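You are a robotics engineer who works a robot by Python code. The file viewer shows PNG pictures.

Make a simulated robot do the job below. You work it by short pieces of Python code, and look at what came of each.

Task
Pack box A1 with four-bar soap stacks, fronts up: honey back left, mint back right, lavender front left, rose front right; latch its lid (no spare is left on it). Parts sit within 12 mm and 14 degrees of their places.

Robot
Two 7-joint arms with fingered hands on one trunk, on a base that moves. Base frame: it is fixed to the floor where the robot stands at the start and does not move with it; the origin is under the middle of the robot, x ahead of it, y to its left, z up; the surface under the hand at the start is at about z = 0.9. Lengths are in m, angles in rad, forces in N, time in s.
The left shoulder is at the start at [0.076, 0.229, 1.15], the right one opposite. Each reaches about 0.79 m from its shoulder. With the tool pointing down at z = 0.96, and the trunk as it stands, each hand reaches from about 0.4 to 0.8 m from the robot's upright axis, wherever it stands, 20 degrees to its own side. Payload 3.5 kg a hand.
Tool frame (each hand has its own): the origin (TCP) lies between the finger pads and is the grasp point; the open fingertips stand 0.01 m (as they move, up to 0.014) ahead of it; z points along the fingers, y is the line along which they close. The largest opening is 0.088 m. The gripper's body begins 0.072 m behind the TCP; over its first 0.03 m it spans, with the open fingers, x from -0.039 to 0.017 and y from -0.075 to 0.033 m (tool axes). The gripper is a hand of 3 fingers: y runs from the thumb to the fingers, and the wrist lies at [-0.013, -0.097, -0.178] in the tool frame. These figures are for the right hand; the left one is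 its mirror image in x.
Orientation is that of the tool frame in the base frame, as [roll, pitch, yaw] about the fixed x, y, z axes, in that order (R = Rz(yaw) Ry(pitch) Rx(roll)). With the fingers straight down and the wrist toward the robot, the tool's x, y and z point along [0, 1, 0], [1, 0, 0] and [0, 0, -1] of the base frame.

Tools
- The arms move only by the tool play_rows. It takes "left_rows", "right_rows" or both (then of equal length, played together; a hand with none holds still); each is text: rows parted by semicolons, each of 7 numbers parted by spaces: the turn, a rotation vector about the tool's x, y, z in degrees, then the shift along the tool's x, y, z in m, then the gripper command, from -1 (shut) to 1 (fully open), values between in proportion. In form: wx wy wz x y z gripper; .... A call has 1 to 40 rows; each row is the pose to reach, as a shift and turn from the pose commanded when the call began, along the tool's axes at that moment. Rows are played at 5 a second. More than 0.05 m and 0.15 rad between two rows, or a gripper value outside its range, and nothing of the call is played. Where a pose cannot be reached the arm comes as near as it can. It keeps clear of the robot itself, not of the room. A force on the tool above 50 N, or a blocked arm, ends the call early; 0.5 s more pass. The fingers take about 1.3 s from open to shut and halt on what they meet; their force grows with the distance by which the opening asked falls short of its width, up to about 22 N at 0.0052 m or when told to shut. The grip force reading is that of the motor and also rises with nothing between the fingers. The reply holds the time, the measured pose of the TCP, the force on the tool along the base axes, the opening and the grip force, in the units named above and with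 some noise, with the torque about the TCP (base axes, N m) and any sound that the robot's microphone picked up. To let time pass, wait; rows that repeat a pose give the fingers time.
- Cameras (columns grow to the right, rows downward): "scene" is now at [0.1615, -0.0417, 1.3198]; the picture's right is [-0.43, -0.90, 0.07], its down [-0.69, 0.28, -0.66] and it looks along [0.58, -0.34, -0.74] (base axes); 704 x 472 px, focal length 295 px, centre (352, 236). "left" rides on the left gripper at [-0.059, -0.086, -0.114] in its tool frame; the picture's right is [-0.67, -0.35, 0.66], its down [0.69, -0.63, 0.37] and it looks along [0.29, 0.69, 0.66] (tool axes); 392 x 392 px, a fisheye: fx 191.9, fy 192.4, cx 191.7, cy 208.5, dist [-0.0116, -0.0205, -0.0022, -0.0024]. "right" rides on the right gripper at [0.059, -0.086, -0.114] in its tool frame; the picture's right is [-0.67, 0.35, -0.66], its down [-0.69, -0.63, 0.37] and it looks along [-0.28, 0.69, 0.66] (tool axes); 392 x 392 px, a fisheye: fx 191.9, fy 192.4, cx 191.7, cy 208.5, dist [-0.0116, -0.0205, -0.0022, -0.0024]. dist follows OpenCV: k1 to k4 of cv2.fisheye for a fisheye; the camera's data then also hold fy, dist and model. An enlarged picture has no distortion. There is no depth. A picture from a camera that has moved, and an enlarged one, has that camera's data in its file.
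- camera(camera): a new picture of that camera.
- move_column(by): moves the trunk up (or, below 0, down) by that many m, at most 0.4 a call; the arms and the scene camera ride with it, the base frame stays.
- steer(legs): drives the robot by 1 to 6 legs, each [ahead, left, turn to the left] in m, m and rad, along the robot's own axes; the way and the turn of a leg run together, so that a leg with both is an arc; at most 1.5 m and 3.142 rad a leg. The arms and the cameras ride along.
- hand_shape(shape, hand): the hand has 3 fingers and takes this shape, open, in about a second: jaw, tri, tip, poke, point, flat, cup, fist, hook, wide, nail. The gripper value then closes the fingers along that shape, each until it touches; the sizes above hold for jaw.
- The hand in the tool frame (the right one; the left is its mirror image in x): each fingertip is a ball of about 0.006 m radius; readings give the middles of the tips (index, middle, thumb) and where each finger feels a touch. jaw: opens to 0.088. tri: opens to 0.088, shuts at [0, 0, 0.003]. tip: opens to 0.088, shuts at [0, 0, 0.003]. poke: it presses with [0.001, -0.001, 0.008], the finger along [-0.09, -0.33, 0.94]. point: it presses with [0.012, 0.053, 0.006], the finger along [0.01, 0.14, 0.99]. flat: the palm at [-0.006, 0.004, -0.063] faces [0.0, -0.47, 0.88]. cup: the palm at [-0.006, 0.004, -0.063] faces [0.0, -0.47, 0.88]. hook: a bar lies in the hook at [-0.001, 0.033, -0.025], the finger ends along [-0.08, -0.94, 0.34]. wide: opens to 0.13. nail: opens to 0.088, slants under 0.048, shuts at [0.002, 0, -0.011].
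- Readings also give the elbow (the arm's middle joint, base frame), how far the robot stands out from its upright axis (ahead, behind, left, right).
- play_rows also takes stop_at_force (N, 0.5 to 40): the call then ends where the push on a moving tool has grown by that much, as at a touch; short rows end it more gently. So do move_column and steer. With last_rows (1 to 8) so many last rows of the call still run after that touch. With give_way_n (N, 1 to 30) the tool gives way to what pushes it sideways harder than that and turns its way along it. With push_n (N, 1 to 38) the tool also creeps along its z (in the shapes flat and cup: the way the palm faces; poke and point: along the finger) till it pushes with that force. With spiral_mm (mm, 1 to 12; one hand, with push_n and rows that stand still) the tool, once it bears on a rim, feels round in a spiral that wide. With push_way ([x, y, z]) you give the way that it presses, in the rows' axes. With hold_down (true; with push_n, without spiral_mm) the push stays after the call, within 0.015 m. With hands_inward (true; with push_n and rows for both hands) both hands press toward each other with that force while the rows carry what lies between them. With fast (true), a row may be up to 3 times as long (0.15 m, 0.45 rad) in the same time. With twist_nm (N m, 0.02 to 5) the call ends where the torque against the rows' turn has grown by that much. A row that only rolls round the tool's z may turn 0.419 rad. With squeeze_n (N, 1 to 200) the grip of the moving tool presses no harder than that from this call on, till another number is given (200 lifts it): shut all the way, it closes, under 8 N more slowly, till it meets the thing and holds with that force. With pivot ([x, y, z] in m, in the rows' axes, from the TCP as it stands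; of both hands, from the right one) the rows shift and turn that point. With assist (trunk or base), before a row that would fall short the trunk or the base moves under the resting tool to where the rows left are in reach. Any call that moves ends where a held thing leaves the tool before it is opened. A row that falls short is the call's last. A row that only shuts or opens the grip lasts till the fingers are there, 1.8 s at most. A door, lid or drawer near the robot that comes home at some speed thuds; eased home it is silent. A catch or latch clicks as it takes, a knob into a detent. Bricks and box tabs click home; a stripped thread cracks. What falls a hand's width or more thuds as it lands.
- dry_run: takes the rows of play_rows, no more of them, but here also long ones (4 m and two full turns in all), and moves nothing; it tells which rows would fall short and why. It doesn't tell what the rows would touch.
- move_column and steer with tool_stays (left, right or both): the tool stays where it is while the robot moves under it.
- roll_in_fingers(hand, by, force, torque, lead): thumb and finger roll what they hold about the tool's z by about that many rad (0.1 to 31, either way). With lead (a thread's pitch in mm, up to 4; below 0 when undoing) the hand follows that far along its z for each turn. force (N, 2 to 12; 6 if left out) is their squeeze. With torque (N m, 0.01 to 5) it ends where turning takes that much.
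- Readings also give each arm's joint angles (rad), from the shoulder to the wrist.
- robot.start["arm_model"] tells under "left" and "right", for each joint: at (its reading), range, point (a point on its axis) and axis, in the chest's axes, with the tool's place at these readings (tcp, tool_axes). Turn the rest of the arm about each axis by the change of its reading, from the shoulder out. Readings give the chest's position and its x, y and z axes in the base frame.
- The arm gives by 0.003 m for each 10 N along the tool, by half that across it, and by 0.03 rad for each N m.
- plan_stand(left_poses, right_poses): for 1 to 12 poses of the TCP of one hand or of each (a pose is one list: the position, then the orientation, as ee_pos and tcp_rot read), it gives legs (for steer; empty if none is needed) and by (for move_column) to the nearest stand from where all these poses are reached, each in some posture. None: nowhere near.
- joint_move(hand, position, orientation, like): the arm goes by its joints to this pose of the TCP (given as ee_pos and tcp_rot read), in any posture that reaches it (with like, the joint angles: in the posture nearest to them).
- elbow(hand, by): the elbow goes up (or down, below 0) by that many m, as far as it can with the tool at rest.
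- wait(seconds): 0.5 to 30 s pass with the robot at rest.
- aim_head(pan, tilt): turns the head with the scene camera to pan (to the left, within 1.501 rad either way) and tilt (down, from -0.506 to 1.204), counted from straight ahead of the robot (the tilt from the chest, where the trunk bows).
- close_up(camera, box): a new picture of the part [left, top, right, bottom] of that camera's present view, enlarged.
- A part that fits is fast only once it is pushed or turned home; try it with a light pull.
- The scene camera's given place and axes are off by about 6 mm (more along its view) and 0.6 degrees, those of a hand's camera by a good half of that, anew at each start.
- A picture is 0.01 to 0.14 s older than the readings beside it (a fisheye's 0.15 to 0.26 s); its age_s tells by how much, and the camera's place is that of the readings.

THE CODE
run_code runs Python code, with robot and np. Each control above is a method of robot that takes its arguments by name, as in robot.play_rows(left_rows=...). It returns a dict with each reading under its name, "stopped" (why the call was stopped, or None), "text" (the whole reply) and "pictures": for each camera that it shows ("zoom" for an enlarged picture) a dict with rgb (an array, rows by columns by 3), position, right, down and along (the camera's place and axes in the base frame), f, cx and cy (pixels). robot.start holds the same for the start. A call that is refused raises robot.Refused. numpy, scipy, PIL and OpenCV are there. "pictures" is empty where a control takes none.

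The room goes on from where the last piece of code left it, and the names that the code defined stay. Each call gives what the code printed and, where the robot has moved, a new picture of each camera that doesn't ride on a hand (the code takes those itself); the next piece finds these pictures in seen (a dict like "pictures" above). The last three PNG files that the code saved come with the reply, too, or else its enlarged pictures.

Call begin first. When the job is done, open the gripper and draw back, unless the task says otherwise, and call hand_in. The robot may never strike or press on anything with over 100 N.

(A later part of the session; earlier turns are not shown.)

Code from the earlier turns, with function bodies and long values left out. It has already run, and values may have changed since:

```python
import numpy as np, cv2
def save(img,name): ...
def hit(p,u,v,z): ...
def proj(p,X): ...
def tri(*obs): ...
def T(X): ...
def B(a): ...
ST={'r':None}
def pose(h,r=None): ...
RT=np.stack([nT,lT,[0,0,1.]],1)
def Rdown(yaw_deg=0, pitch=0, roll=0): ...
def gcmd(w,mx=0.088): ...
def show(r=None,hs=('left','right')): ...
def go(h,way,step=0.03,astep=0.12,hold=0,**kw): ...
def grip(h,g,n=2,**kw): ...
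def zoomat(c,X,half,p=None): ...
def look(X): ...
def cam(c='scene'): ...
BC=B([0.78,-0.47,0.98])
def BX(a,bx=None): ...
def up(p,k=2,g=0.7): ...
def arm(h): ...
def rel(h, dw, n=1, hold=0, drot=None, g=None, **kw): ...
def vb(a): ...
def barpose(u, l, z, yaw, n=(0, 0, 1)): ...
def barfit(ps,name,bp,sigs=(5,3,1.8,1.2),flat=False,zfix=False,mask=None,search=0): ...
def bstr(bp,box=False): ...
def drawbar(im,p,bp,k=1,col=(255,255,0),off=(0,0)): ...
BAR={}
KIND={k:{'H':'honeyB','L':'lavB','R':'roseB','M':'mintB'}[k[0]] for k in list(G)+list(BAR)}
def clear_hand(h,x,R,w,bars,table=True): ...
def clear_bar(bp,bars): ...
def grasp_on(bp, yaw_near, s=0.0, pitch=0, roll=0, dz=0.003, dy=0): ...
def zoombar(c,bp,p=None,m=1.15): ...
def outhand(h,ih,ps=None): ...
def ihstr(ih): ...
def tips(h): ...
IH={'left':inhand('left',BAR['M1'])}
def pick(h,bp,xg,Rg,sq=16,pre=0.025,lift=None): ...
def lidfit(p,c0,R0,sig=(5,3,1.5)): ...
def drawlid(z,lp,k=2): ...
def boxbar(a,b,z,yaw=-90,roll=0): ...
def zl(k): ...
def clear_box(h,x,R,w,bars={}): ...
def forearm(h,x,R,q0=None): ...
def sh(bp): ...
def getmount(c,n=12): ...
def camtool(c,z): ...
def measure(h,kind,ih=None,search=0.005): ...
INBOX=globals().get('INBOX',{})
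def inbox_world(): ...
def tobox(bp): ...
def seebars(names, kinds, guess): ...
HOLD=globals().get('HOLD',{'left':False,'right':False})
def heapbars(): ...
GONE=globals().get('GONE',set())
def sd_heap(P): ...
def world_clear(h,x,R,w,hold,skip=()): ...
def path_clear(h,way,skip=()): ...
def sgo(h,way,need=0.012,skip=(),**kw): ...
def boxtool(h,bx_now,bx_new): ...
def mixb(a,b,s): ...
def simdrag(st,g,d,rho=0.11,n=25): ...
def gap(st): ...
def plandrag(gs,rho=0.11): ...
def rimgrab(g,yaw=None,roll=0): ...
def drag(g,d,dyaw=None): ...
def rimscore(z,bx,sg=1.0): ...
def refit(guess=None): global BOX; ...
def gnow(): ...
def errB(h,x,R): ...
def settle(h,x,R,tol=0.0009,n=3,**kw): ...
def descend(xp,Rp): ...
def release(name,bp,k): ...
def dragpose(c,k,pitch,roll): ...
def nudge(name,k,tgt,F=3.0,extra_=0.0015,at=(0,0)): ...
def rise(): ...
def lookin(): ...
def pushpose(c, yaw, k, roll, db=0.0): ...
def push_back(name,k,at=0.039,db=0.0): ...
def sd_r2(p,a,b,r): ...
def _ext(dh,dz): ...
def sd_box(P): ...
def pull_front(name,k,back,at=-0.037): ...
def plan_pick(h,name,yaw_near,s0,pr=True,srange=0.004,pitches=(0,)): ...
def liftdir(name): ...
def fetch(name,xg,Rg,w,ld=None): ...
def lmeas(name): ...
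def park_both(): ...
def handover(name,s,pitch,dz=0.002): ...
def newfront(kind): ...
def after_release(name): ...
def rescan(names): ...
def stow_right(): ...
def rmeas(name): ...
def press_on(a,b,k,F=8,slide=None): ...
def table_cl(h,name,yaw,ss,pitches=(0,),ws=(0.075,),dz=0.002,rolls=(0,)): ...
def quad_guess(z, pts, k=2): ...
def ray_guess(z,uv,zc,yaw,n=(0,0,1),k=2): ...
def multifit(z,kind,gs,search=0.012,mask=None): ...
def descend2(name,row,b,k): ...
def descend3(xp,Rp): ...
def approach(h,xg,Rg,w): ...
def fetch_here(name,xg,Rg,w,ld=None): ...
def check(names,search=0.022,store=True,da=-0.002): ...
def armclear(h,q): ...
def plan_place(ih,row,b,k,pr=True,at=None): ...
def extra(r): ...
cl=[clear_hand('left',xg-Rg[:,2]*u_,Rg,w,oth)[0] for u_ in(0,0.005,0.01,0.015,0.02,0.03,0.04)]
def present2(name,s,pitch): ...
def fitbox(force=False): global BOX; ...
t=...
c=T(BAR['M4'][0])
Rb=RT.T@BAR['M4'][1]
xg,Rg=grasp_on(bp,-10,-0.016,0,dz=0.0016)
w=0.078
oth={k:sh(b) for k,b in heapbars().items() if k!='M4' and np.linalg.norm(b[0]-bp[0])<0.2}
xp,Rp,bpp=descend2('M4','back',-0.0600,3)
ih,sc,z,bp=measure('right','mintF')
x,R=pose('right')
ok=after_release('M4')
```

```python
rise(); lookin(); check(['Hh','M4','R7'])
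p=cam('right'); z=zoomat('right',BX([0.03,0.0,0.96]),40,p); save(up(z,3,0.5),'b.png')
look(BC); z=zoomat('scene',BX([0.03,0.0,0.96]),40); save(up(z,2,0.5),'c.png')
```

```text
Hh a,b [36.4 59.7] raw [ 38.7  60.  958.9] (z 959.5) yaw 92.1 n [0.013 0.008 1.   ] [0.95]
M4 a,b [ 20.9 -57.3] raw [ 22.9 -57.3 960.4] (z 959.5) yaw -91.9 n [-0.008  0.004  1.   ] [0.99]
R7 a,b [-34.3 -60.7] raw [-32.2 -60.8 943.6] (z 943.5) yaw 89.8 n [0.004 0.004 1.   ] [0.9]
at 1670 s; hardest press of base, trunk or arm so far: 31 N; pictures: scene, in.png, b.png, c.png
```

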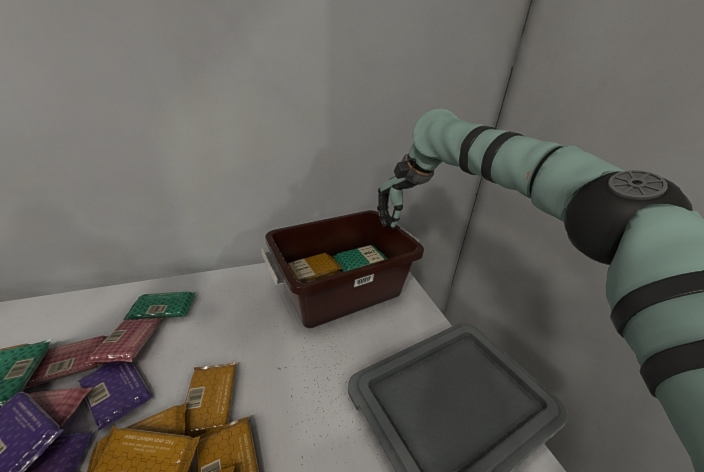

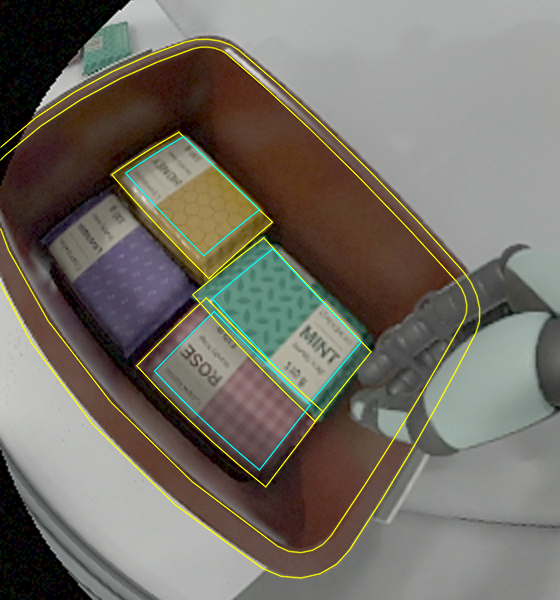

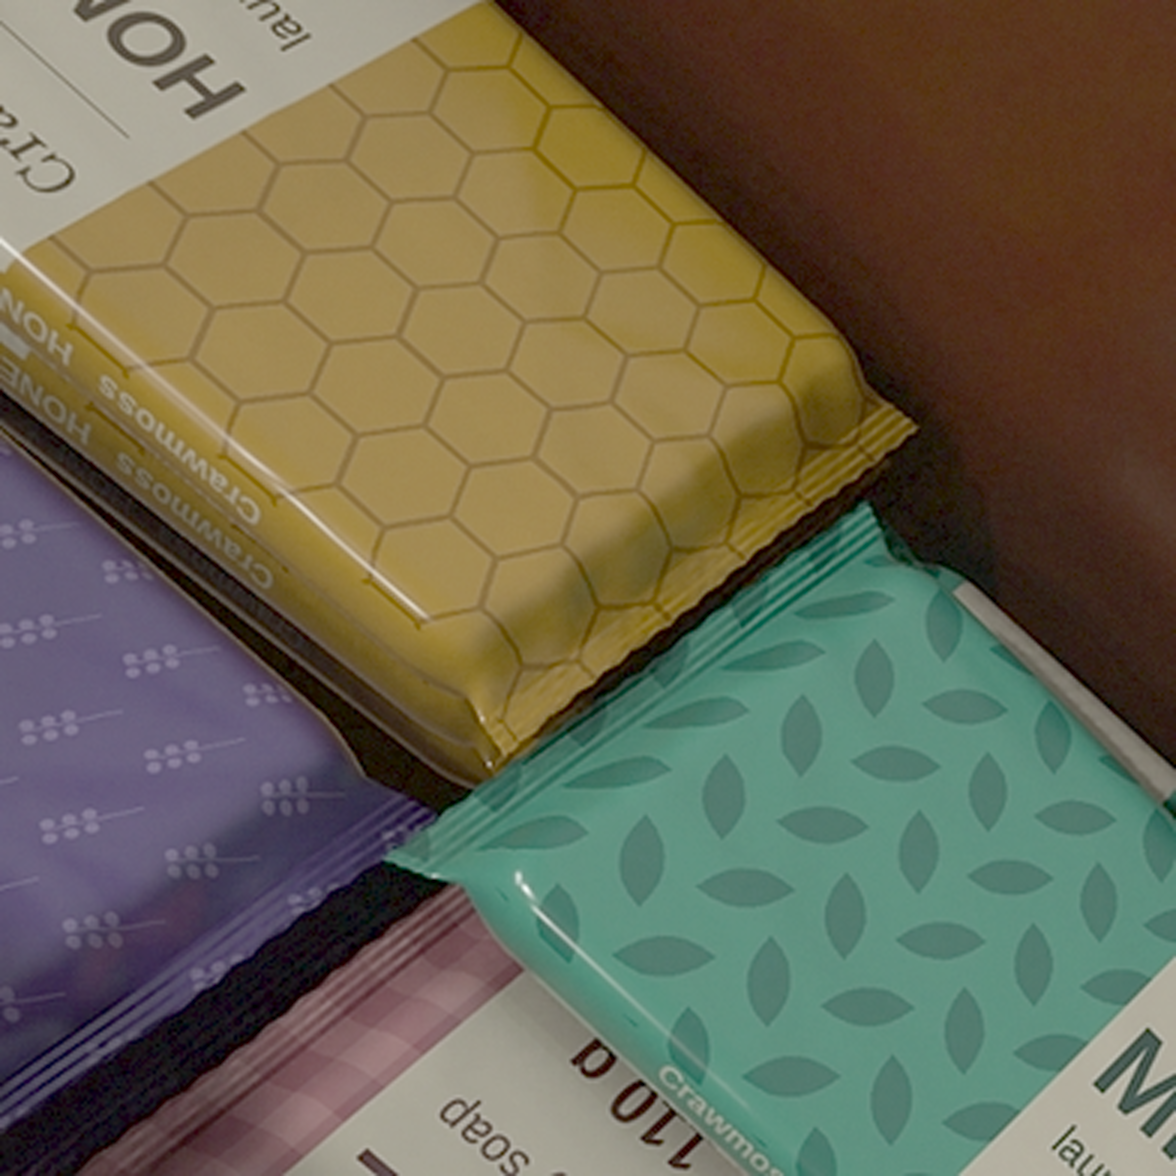

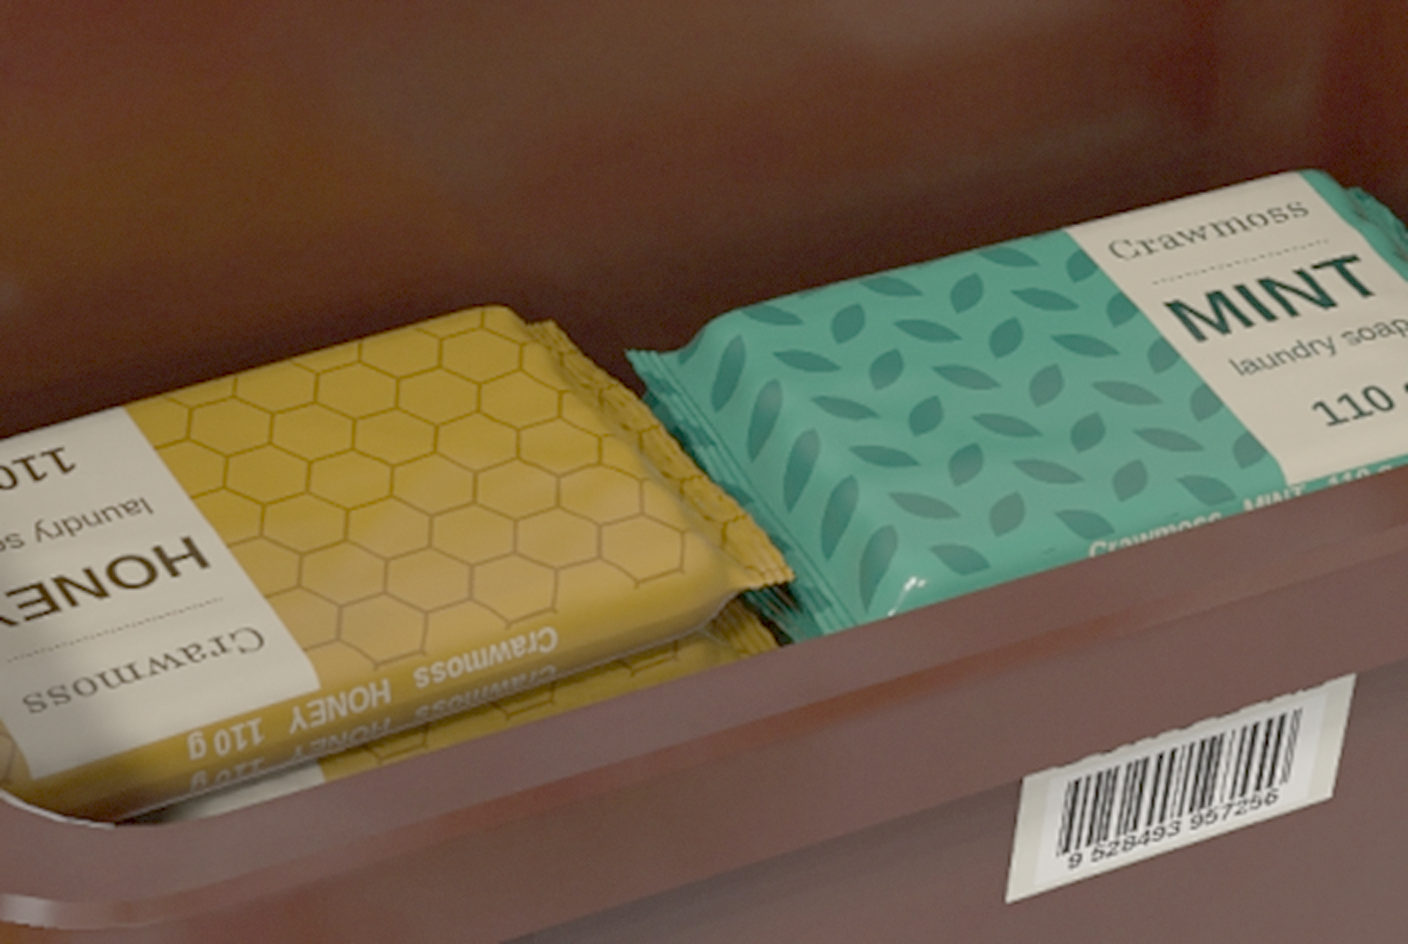

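```python
INBOX['M4']=(np.array([0.0218,-0.057,zl(3)]),INBOX['M4'][1])
push_back('M4',3,0.0385,db=-0.002); rise(); lookin(); fitbox(); check(['Hh','M4','L2','R7'])
```

```text
push M4 16.7 roll 0.0 clear 14.3 forearm 60.8 57.4
end [ 0.1 -1.1  1.7] [ 0.2 -0.5 -0.1] [-0.9  0.3  0.6]
box diff [0.8 0.2 0.2] 
Hh a,b [37.6 57.9] raw [ 40.1  58.3 958.4] (z 959.5) yaw 91.8 n [0.013 0.008 1.   ] [0.95]
M4 a,b [ 36.1 -58.4] raw [ 38.2 -58.4 960. ] (z 959.5) yaw -89.8 n [-0.008  0.004  1.   ] [0.99]
L2 a,b [-34.   59.8] raw [-31.7  60.5 941.1] (z 943.5) yaw 89.5 n [-0.003  0.029  1.   ] [0.91]
R7 a,b [-32.6 -62.2] raw [-30.5 -62.2 943.3] (z 943.5) yaw 89.8 n [-0.002  0.003  1.   ] [0.96]
at 1685 s; hardest press of base, trunk or arm so far: 31 N; pictures: scene, in.png
```

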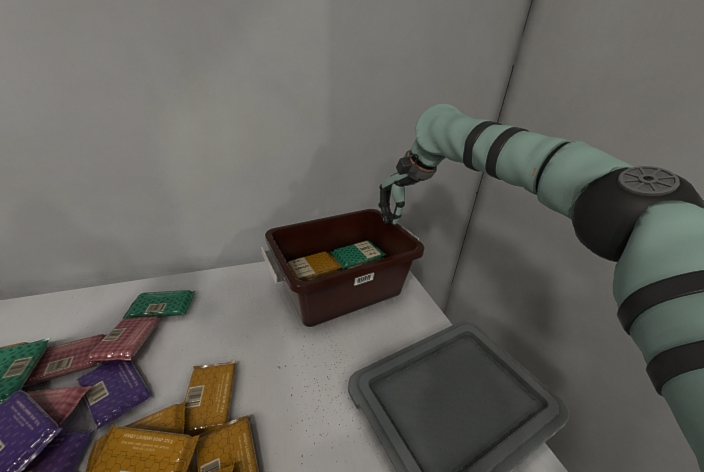

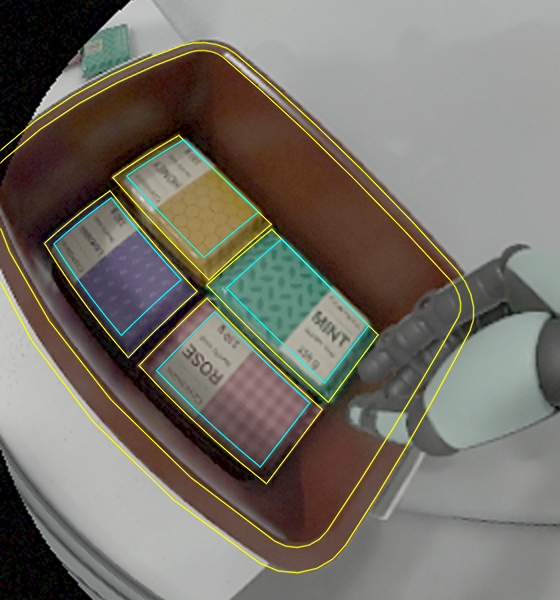

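```python
INBOX['M4']=(np.array([0.0352,-0.0573,zl(3)]),INBOX['M4'][1]); INBOX['Hh']=(np.array([0.0368,0.0590,zl(3)]),INBOX['Hh'][1]); INBOX['R7']=(np.array([-0.0337,-0.061,zl(2)]),INBOX['R7'][1]); INBOX['L2']=(np.array([-0.0349,0.061,zl(2)]),INBOX['L2'][1])
stow_right(); look(B([0.68,0.0,0.92])); rescan(['R5','L5'])
z=zoomat('scene',B([0.68,0.0,0.92]),70); ZM=z; save(up(z,2,0.55),'a.png')
sgo('left',(B([0.70,0.03,1.04]),Rdown(-40,0,0),gcmd(0.078)),need=0.015,hold=3)
zl_=zoomat('left',B([0.66,0.0,0.92]),60); save(up(zl_,3,0.55),'b.png'); ZL=zl_; print(T(zl_['position']))
```

```text
R5 across [-0.4  0.7 -0.1] along 0.3 turn 0.1 [0.87] 
L5 across [-0.1  0.1 -0. ] along -0.3 turn 0.1 [0.82] 
[0.5969 0.0384 1.1527]
at 1691 s; hardest press of base, trunk or arm so far: 31 N; pictures: scene, scan.png, a.png, b.png
```

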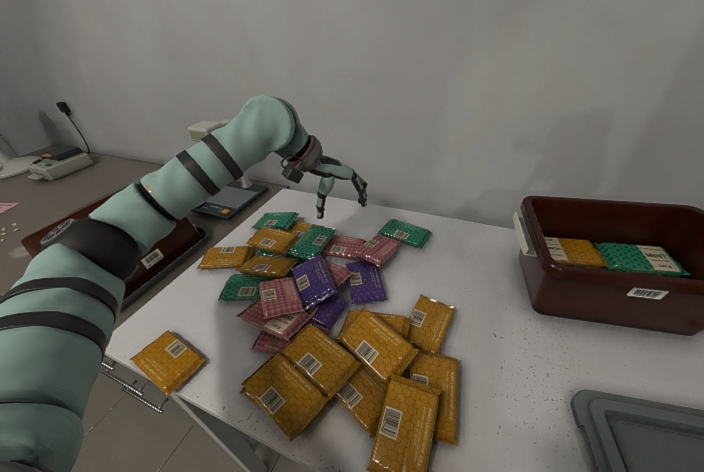

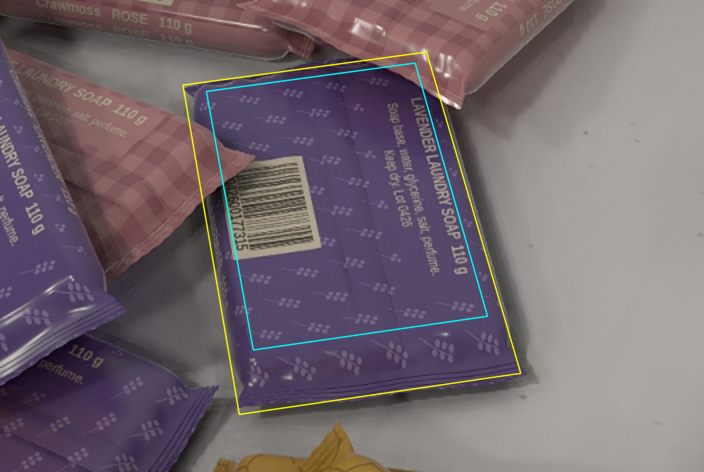

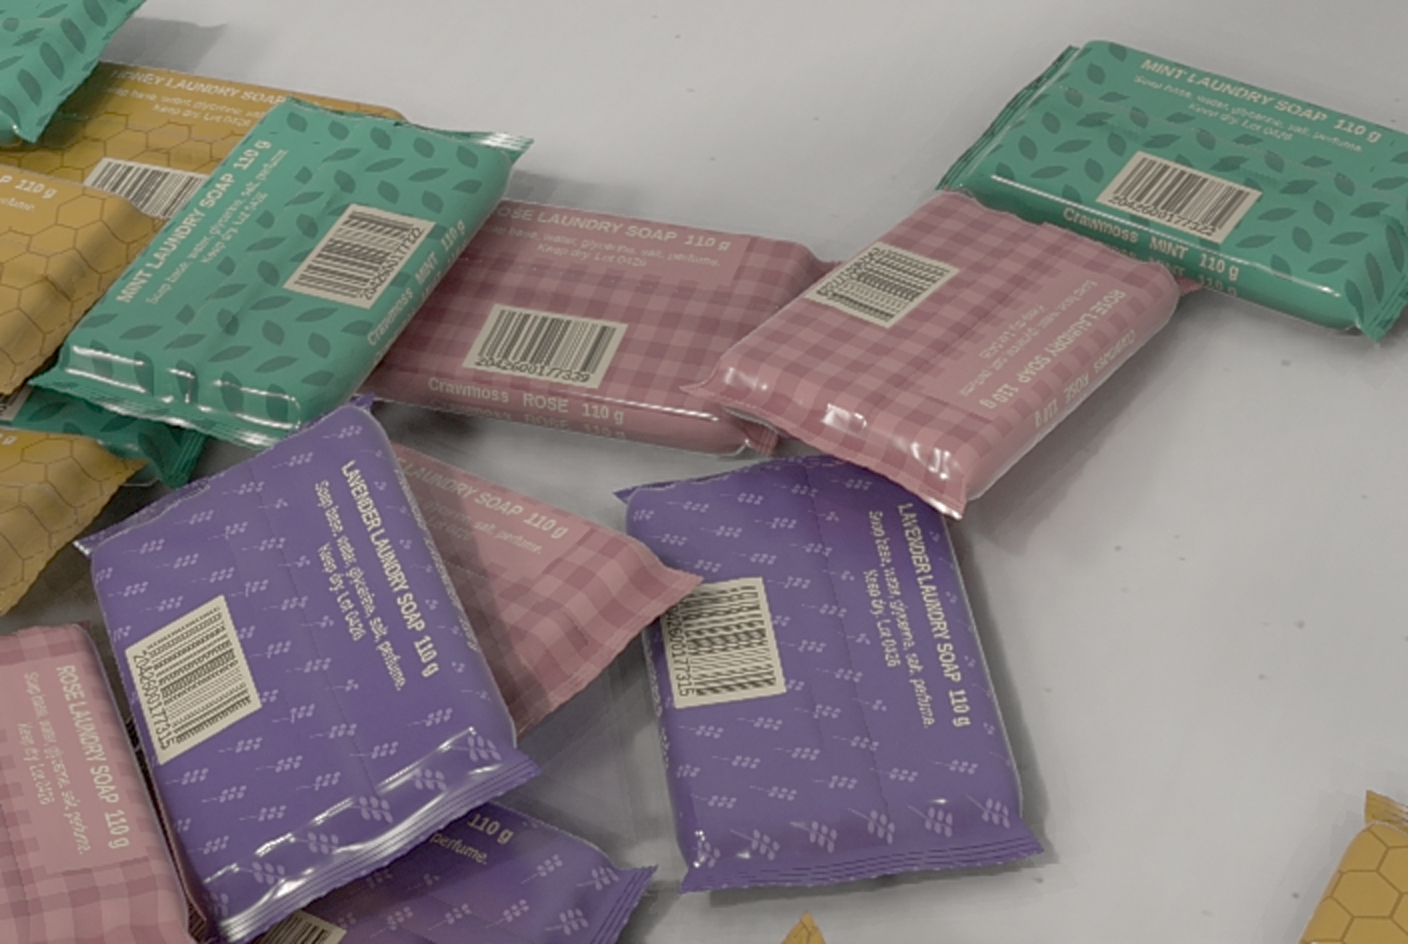

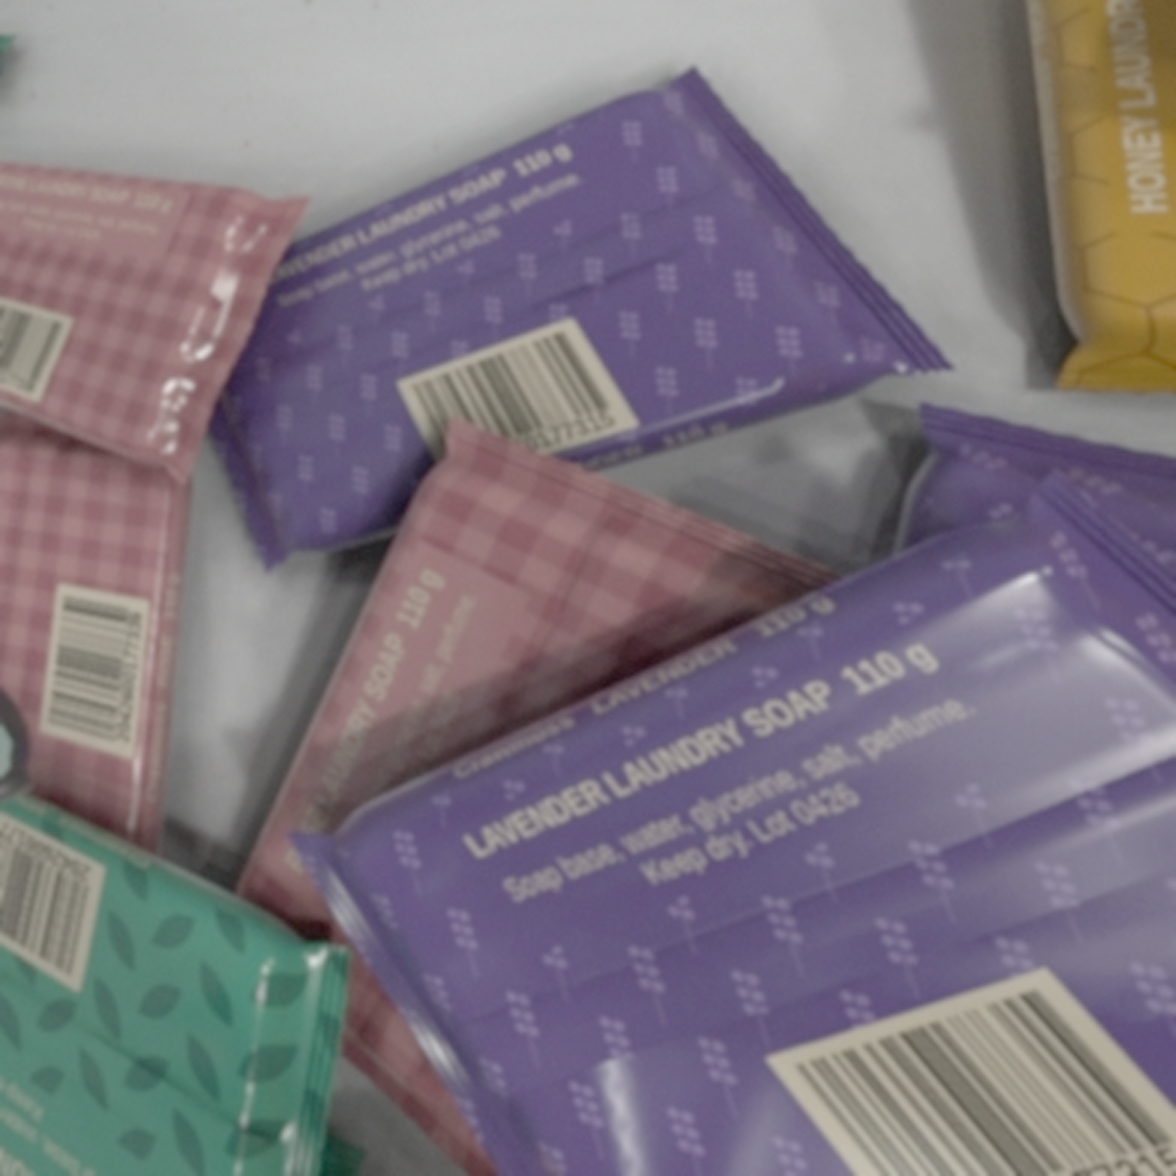

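```python
Xc,e=tri((ZM,703/2,578/2),(ZL,450/3,422/3)); print('R8 corner',T(Xc),e)
best=None
for yw in(-88,-95,-102):
  for n in((0,0.1,1),(-0.12,0.12,1),(0,0,1)):
    g=barpose(0,0,0,yw,n); c=Xc-g[1]@np.array([0.0585,0.0345,0]); o=barfit([ZM,ZL],'roseB',(c,g[1]),mask=lambda gx,gy:(gy>-0.005+(0.03-gx)*0.55)&(gx>-0.01),sigs=(3,2,1.5))
    if best is None or sum(o[1])>sum(best[1]): best=o
print(bstr(best[0]),best[1]); R8=best[0]
bp,sc=barfit([ZM,ZL],'lavB',BAR['L5'],search=0.004); print('L5',bstr(bp),sc)
im=up(ZM,2,0.55); drawbar(im,ZM,R8,2); drawbar(im,ZM,BAR['L5'],2); save(im,'a.png')
im=up(ZL,3,0.55); drawbar(im,ZL,R8,3); drawbar(im,ZL,BAR['L5'],3); save(im,'b.png')
```

```text
R8 corner [ 0.6502 -0.0112  0.9202] [0.0006, 0.0006]
c [0.6306 0.0534 0.9138] yaw -106.7 n [0.043 0.121 0.992] [0.48, 0.54]
L5 c [ 0.6511 -0.0343  0.9051] yaw -148.4 n [-0.005 -0.006  1.   ] [0.8, 0.73]
at 1691 s; hardest press of base, trunk or arm so far: 31 N; pictures: a.png, b.png
```

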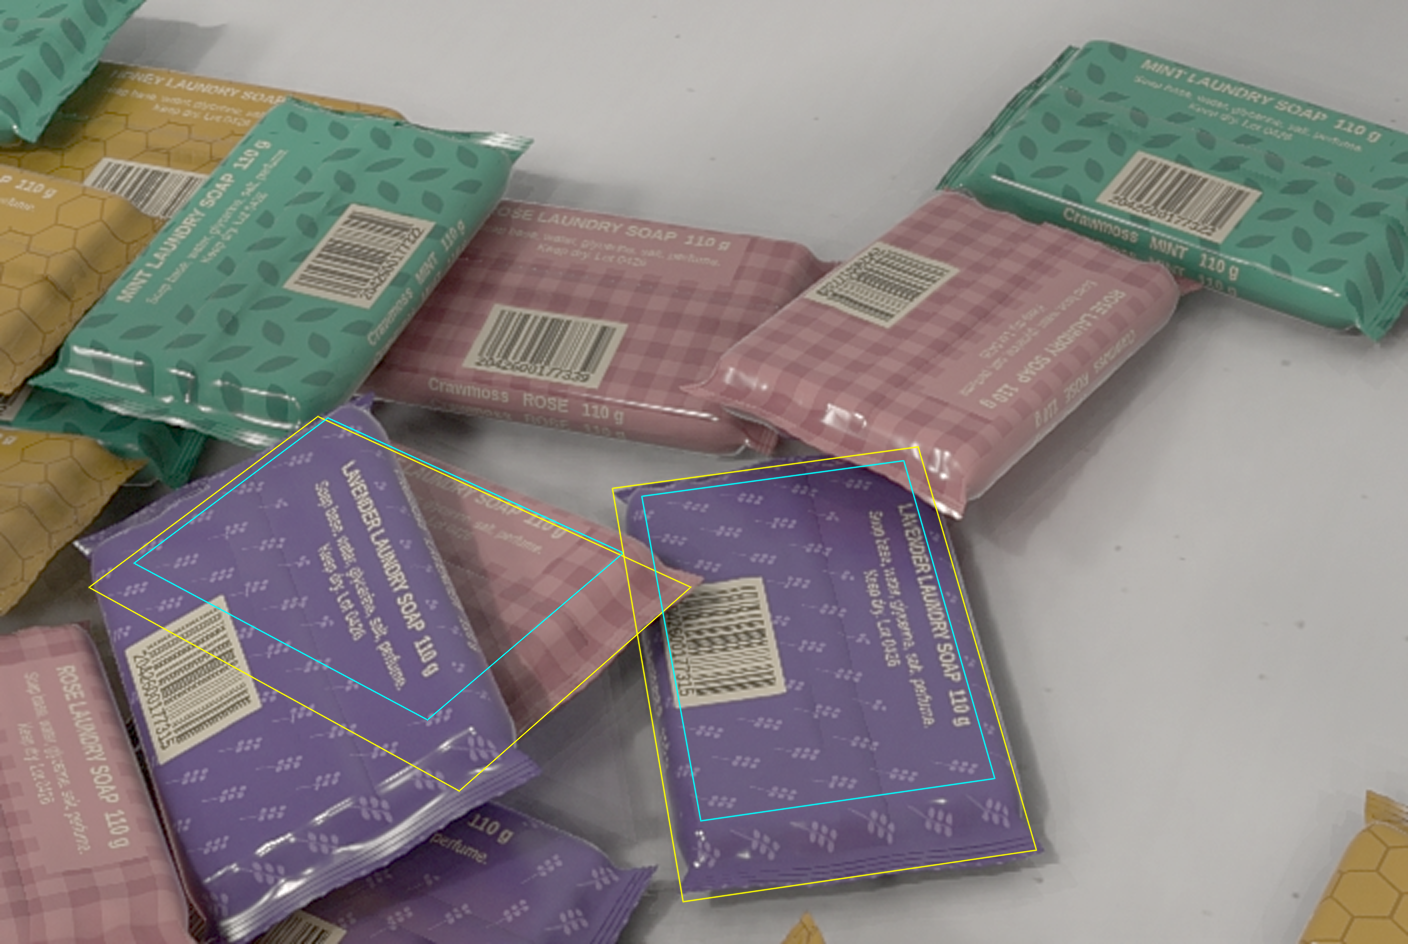

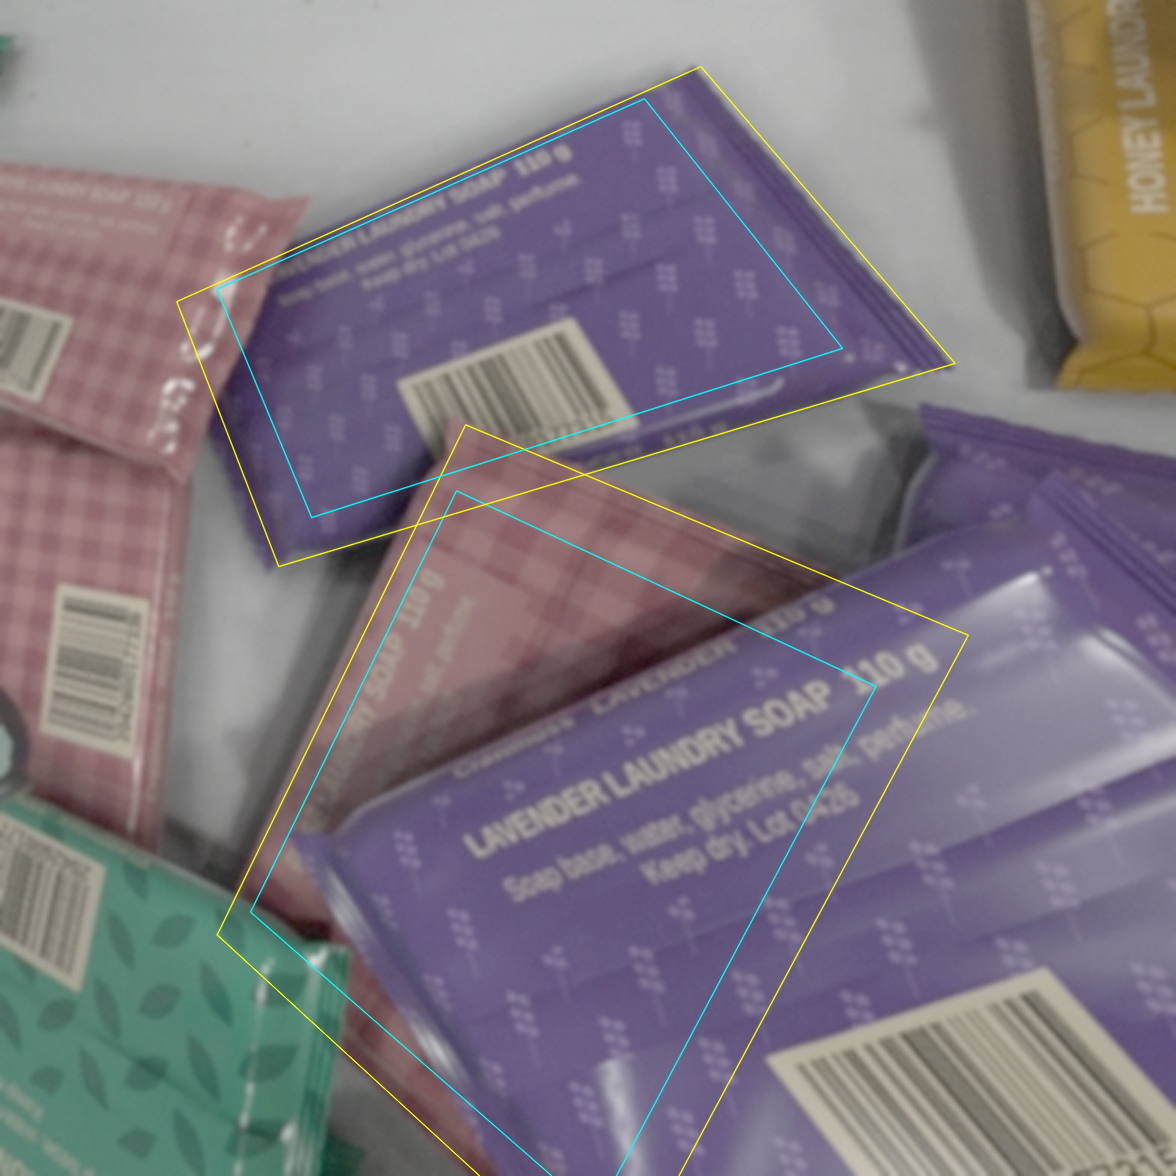

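```python
BAR['R8']=R8; KIND['R8']='roseB'; BAR['L5']=barpose(0.6495,-0.0348,0.9078,-148.3)
bp=sh(BAR['L5']); xg,Rg=grasp_on(bp,-58,0.0165,0,dz=0.0014,dy=0.001); w=0.076
oth={k:sh(b) for k,b in heapbars().items() if k!='L5' and np.linalg.norm(b[0]-bp[0])<0.2}
cl=[clear_hand('left',xg+[0,0,u_],Rg,w,oth,False)[0] for u_ in(0,0.01,0.02,0.03)]; print(cl); assert min(c[0] for c in cl)>2
dv=B([np.cos(np.radians(-112)),np.sin(np.radians(-112)),0])
for t in(0.01,0.02,0.03):
    for up_ in(0.0015,0.012,0.024): print(t,up_,clear_bar((bp[0]+dv*t+[0,0,up_],bp[1]),oth)[:2],end=' | ')
    print()
approach('left',xg,Rg,w); arm('left')
ok=pick('left',bp,xg,Rg,sq=SQL,pre=0.028); assert ok
t=np.array(ST['r']['left_fingertips']); c=IH['left'][0].copy(); c[1]=((t[0,1]+t[1,1])/2+t[2,1])/2; IH['left']=(c,IH['left'][1]); print('geom',ihstr(IH['left']))
r=rel('left',dv*0.028+[0,0,0.002],n=10,stop_at_force=4); print(ST['r']['left_contact_force']); GONE.add('L5'); HOLD['left']=True
lmeas('L5'); tips('left')
```

```text
[(-2.5, 'R8', 'thumb'), (-0.4, 'R8', 'thumb'), (0.4, 'R8', 'ttip'), (7.5, 'R8', 'ttip')]
Traceback (most recent call last):
  File "code191", line 4, in <module>
    cl=[clear_hand('left',xg+[0,0,u_],Rg,w,oth,False)[0] for u_ in(0,0.01,0.02,0.03)]; print(cl); assert min(c[0] for c in cl)>2
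                                                                                                         ^^^^^^^^^^^^^^^^^^^^^^^
AssertionError
at 1691 s; hardest press of base, trunk or arm so far: 31 N; pictures: none, as the robot has not moved
```

```python
xg,Rg=grasp_on(bp,-58,0.026,0,dz=0.002,dy=0.001); w=0.076
cl=[clear_hand('left',xg+[0,0,u_],Rg,w,oth,False)[0] for u_ in(0,0.01,0.02,0.03)]; print(cl); assert min(c[0] for c in cl)>2
dv=B([np.cos(np.radians(-100)),np.sin(np.radians(-100)),0])
for t in(0.01,0.02,0.03):
    for up_ in(0.001,0.012,0.024): print(t,up_,clear_bar((bp[0]+dv*t+[0,0,up_],bp[1]),oth)[:2],end=' | ')
    print()
p=cam(); print('honey edge',T(hit(p,*proj(p,B([0.57,-0.10,0.91])),0.91)))
approach('left',xg,Rg,w); arm('left')
ok=pick('left',bp,xg,Rg,sq=10,pre=0.028); assert ok
t=np.array(ST['r']['left_fingertips']); c=IH['left'][0].copy(); c[1]=((t[0,1]+t[1,1])/2+t[2,1])/2; IH['left']=(c,IH['left'][1]); print('geom',ihstr(IH['left']))
dv=B([np.cos(np.radians(-85)),np.sin(np.radians(-85)),0])
r=rel('left',dv*0.032+[0,0,0.0005],n=11,stop_at_force=4); print(ST['r']['left_contact_force'])
bnow=outhand('left',IH['left']); print(bstr(bnow)); grip('left',gcmd(0.078),n=2); rel('left',[0,0,0.06],n=5)
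sgo('left',(B([0.62,0.10,1.12]),Rdown(-40),None),need=-0.002)
c=T(bnow[0]); g=barpose(c[0],c[1],0.9078,-148.3); z=zoombar('scene',g,m=1.3); b2,sc=barfit(z,'lavB',g,search=0.008,flat=True,zfix=True); print(bstr(b2),sc)
rescan(['R3','L3','R5']); z=zoomat('scene',B([0.67,-0.02,0.92]),85); im=up(z,2,0.55); drawbar(im,z,b2,2); save(im,'a.png')
```

```text
[(4.6, 'R8', 'thumb'), (6.7, 'L6', 'ttip'), (7.5, 'R8', 'ttip'), (11.4, 'L3', 'ttip')]
0.01 0.001 [(-1.2, 'R5'), (2.4, 'R8')] | 0.01 0.012 [(-8.1, 'R5'), (2.5, 'R8')] | 0.01 0.024 [(-8.4, 'R5'), (2.9, 'R8')] | 
0.02 0.001 [(-1.2, 'R5'), (7.7, 'R8')] | 0.02 0.012 [(-8.2, 'R5'), (7.8, 'R8')] | 0.02 0.024 [(-8.4, 'R5'), (7.3, 'R8')] | 
0.03 0.001 [(0.6, 'R5'), (14.3, 'R8')] | 0.03 0.012 [(-7.2, 'R5'), (14.3, 'R8')] | 0.03 0.024 [(-7.2, 'R5'), (14.0, 'R8')] | 
honey edge [ 0.57 -0.1   0.91]
elbow [0.357 0.207 1.054] e 0.0001
left q [ 1.02  1.12 -0.64  1.76  1.97 -1.39  0.1 ] elbow [0.361 0.209 1.09 ] wrist [0.585 0.045 1.149]
err (tool) [0.6 1.3 1.1]
err (tool) [0.1 0.4 0. ]
left tips [[-5.3, 39.8, 3.8], [8.7, 39.8, 3.1], [0.6, -37.9, 3.1]] touch [[-5.9, 34.8, 3.8], [9.4, 35.0, 2.8], [-0.5, -35.1, 3.7]] op 0.0649 gf 9.8
geom c(mm) [25.7  0.9  2.1] X [-1.    -0.005  0.001] Z [-0.001 -0.006 -1.   ]
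[0.4, 0.4, 0.8]
c [ 0.6525 -0.0691  0.9096] yaw -148.3 n [-0.001  0.002  1.   ]
c [ 0.6512 -0.069   0.9078] yaw -148.5 n [0. 0. 1.] [0.81]
R3 across [ 0.3 -0.3 -0. ] along -0.6 turn 0.1 [0.85] 
L3 across [ 1.7 -8.2 -3.7] along -9.1 turn 12.9 [0.32] 
R5 across [ 0.3 -4.8 -1.7] along -1.5 turn 9.1 [0.88] MOVED c [ 0.7406 -0.0381  0.9162] yaw 174.5 n [0.134 0.087 0.987]
at 1707 s; hardest press of base, trunk or arm so far: 31 N; pictures: scene, scan.png, a.png
```

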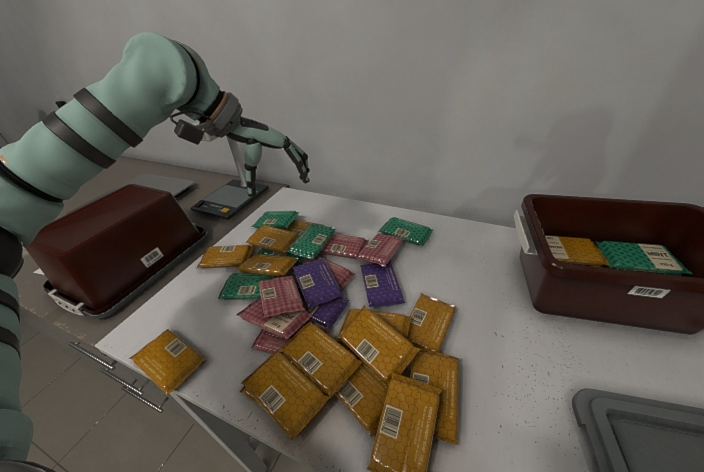

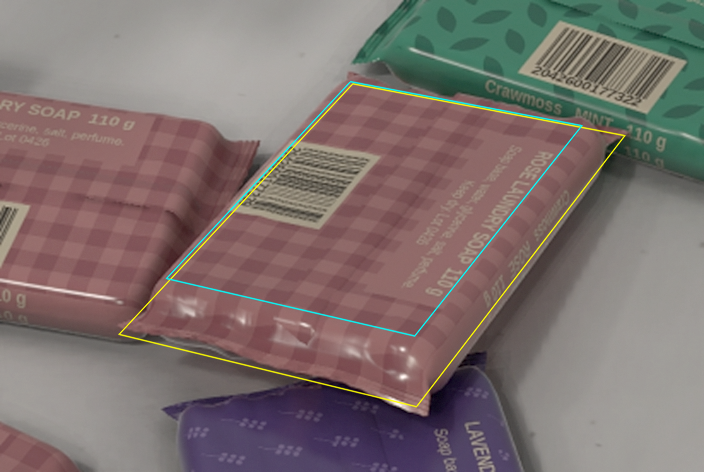

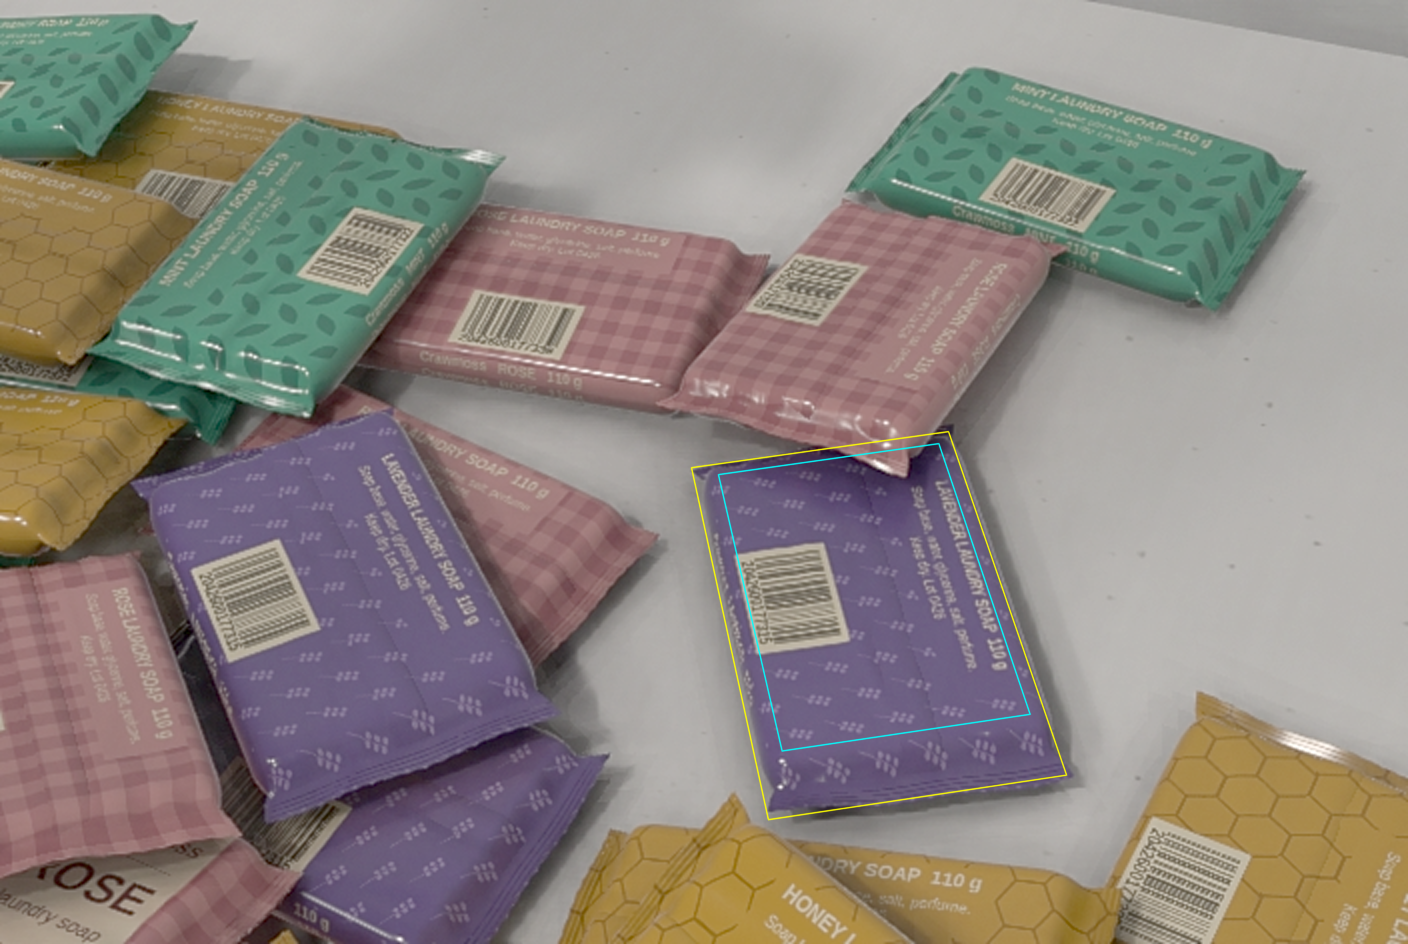

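```python
z=zoombar('scene',BAR['L3'],m=1.5); bpx,sc=multifit(z,'lavB',[barpose(0.602,0.040,0.924,-132),barpose(0.602,0.040,0.926,-132,(-0.08,0.08,1))],search=0.012); print('L3',bstr(bpx),sc)
if sc[0]>0.7: BAR['L3']=bpx
c=T(R8[0]); BAR['R8']=barpose(c[0],c[1]+0.002,0.908,-106)
BAR['L5']=b2; bp=sh(b2); xg,Rg=grasp_on(bp,-58,0.0165,0,dz=0.0014); w=0.077
oth={k:sh(b) for k,b in heapbars().items() if k!='L5' and np.linalg.norm(b[0]-bp[0])<0.2}
cl=[clear_hand('left',xg+[0,0,u_],Rg,w,oth,False)[0] for u_ in(0,0.01,0.02,0.03)]; print(cl); assert min(c[0] for c in cl)>2
approach('left',xg,Rg,w); arm('left')
ok=pick('left',bp,xg,Rg,sq=SQL,pre=0.028); assert ok
t=np.array(ST['r']['left_fingertips']); c=IH['left'][0].copy(); c[1]=((t[0,1]+t[1,1])/2+t[2,1])/2; IH['left']=(c,IH['left'][1]); print('geom',ihstr(IH['left']))
un=lambda d:B([np.cos(np.radians(d)),np.sin(np.radians(d)),0])
r=rel('left',un(-140)*0.011+[0,0,0.001],n=4,stop_at_force=4); GONE.add('L5'); HOLD['left']=True
r=rel('left',un(-95)*0.010+[0,0,0.012],n=5,stop_at_force=5); r=rel('left',un(-100)*0.022+[0,0,0.010],n=7,stop_at_force=5); print(ST['r']['left_contact_force'])
lmeas('L5'); tips('left'); save(up(cam('left'),2,0.6),'l.png')
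```

```text
L3 c [0.5969 0.0465 0.9236] yaw -132.1 n [ 0.006 -0.002  1.   ] [0.86]
[(19.9, 'L6', 'thumb'), (20.0, 'L6', 'ttip'), (23.4, 'L6', 'ttip'), (28.4, 'L6', 'ttip')]
elbow [0.374 0.187 1.045] e 0.0001
left q [ 1.43  1.22 -1.    1.72  2.14 -1.27  0.14] elbow [0.382 0.202 1.175] wrist [0.596 0.014 1.22 ]
left q [ 1.29  1.18 -1.01  1.75  2.   -1.14  0.07] elbow [0.378 0.201 1.144] wrist [0.596 0.014 1.151]
err (tool) [ 1.2 -0.6 -0.1]
err (tool) [ 0.4  0.4 -0.4]
left tips [[-3.8, 37.7, 4.1], [8.8, 38.7, 2.8], [-0.6, -36.1, 3.0]] touch [[-4.5, 34.9, 3.7], [9.3, 36.3, 5.1], [-0.2, -34.2, 2.3]] op 0.0657 gf 17.7
geom c(mm) [16.2  1.   2. ] X [-1.    -0.003 -0.002] Z [ 0.002  0.001 -1.   ]
[0.8, 0.3, -0.9]
left holds c(mm) [17.   0.1  2.7] X [-0.996 -0.005 -0.087] Z [ 0.087  0.001 -0.996] [0.78]
left tips [[-3.8, 37.7, 4.1], [8.6, 38.9, 4.7], [-0.6, -36.1, 3.0]] touch [[-4.8, 34.8, 2.8], [8.9, 34.9, 3.4], [0.4, -33.6, 3.9]] op 0.0637 gf 18.0
at 1722 s; hardest press of base, trunk or arm so far: 31 N; pictures: scene, l.png
```

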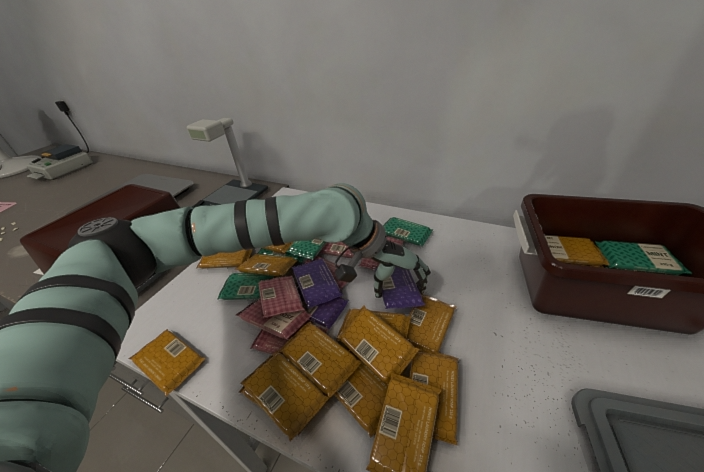

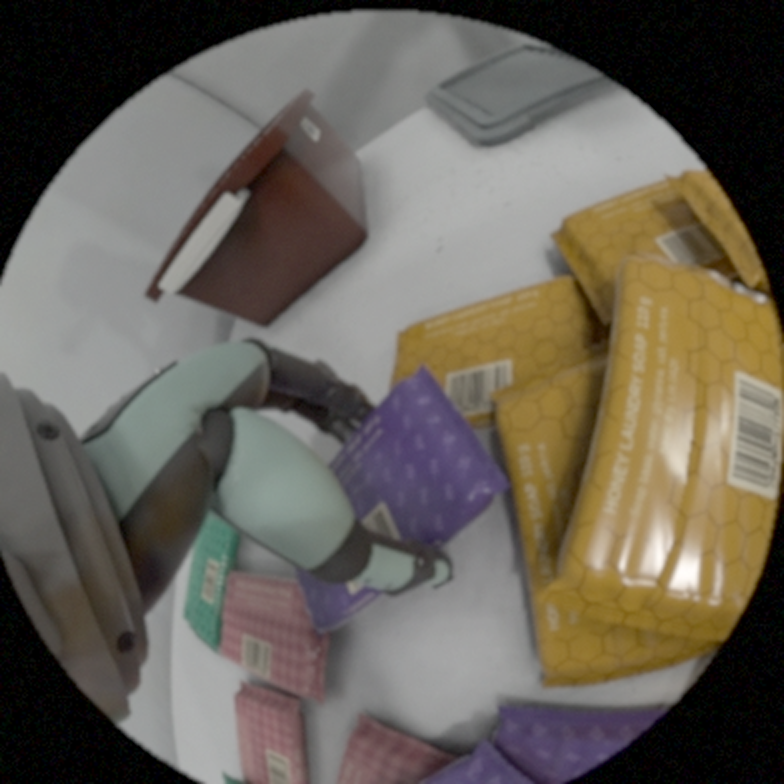

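```python
rel('left',[0,0,0.07],n=8,hold=1); lmeas('L5'); assert abs(IH['left'][1][2,0])<0.16 and IH['left'][0][2]<0.0055
present('L5',0.0140,3); handover('L5',0.0140,3,dz=0.0015); rmeas('L5'); park_both(); rmeas('L5'); look(BC); im=fitbox()
xp,Rp,bpp=descend2('L5','front',0.0595,3)
```

```text
left holds c(mm) [17.1  0.1  2.8] X [-0.996 -0.005 -0.092] Z [ 0.092  0.002 -0.996] [0.77]
left holds c(mm) [17.  -0.   2.7] X [-0.996 -0.005 -0.092] Z [ 0.092  0.003 -0.996] [0.77]
left q [ 1.31  1.08 -0.74  2.11  0.92 -0.55  2.55] elbow [0.399 0.185 1.141] wrist [ 0.502 -0.069  1.234]
left holds c(mm) [17.3 -0.4  2.6] X [-0.997  0.005 -0.071] Z [ 0.071 -0.004 -0.997] [0.8]
finger gap 6.7
err [ 0.4 -0.5  0.6]
right tips [[5.0, 37.1, 3.3], [-9.9, 37.3, 3.2], [0.3, -38.1, 3.1]] touch [[4.9, 34.0, 2.9], [-10.3, 34.1, 2.7], [0.8, -34.0, 0.8]] op 0.0633 gf 19.2
right holds c(mm) [15.   0.8  0.2] X [0.997 0.013 0.072] Z [ 0.072  0.004 -0.997] [0.93] tips mid y -0.5
right holds c(mm) [15.2  0.3  1.1] X [0.993 0.01  0.116] Z [ 0.117  0.002 -0.993] [0.96] tips mid y -0.4
box diff [ 3.3  0.  -0.2] UPDATED {'u': 0.7858, 'l': -0.4472, 'yaw': 9.82}
right holds c(mm) [15.2  0.6  1.3] X [0.991 0.013 0.136] Z [ 0.137  0.001 -0.99 ] [0.96] tips mid y -0.2
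plan a,dz,roll,pitch [-35.9  22.8   0.   -0. ] min 1.1 [(1.1, 'box', 'thumb'), (1.4, 'Hh', 'ftip'), (1.7, 'box', 'ttip'), (17.4, 'Hb', 'ftip')] forearm (73.9, 0.0001, array([ 0.435, -0.649,  1.168]))
at 1755 s; hardest press of base, trunk or arm so far: 31 N; pictures: scene, 2771_zoom.png, 2775_zoom.png, 2780_zoom.png
```

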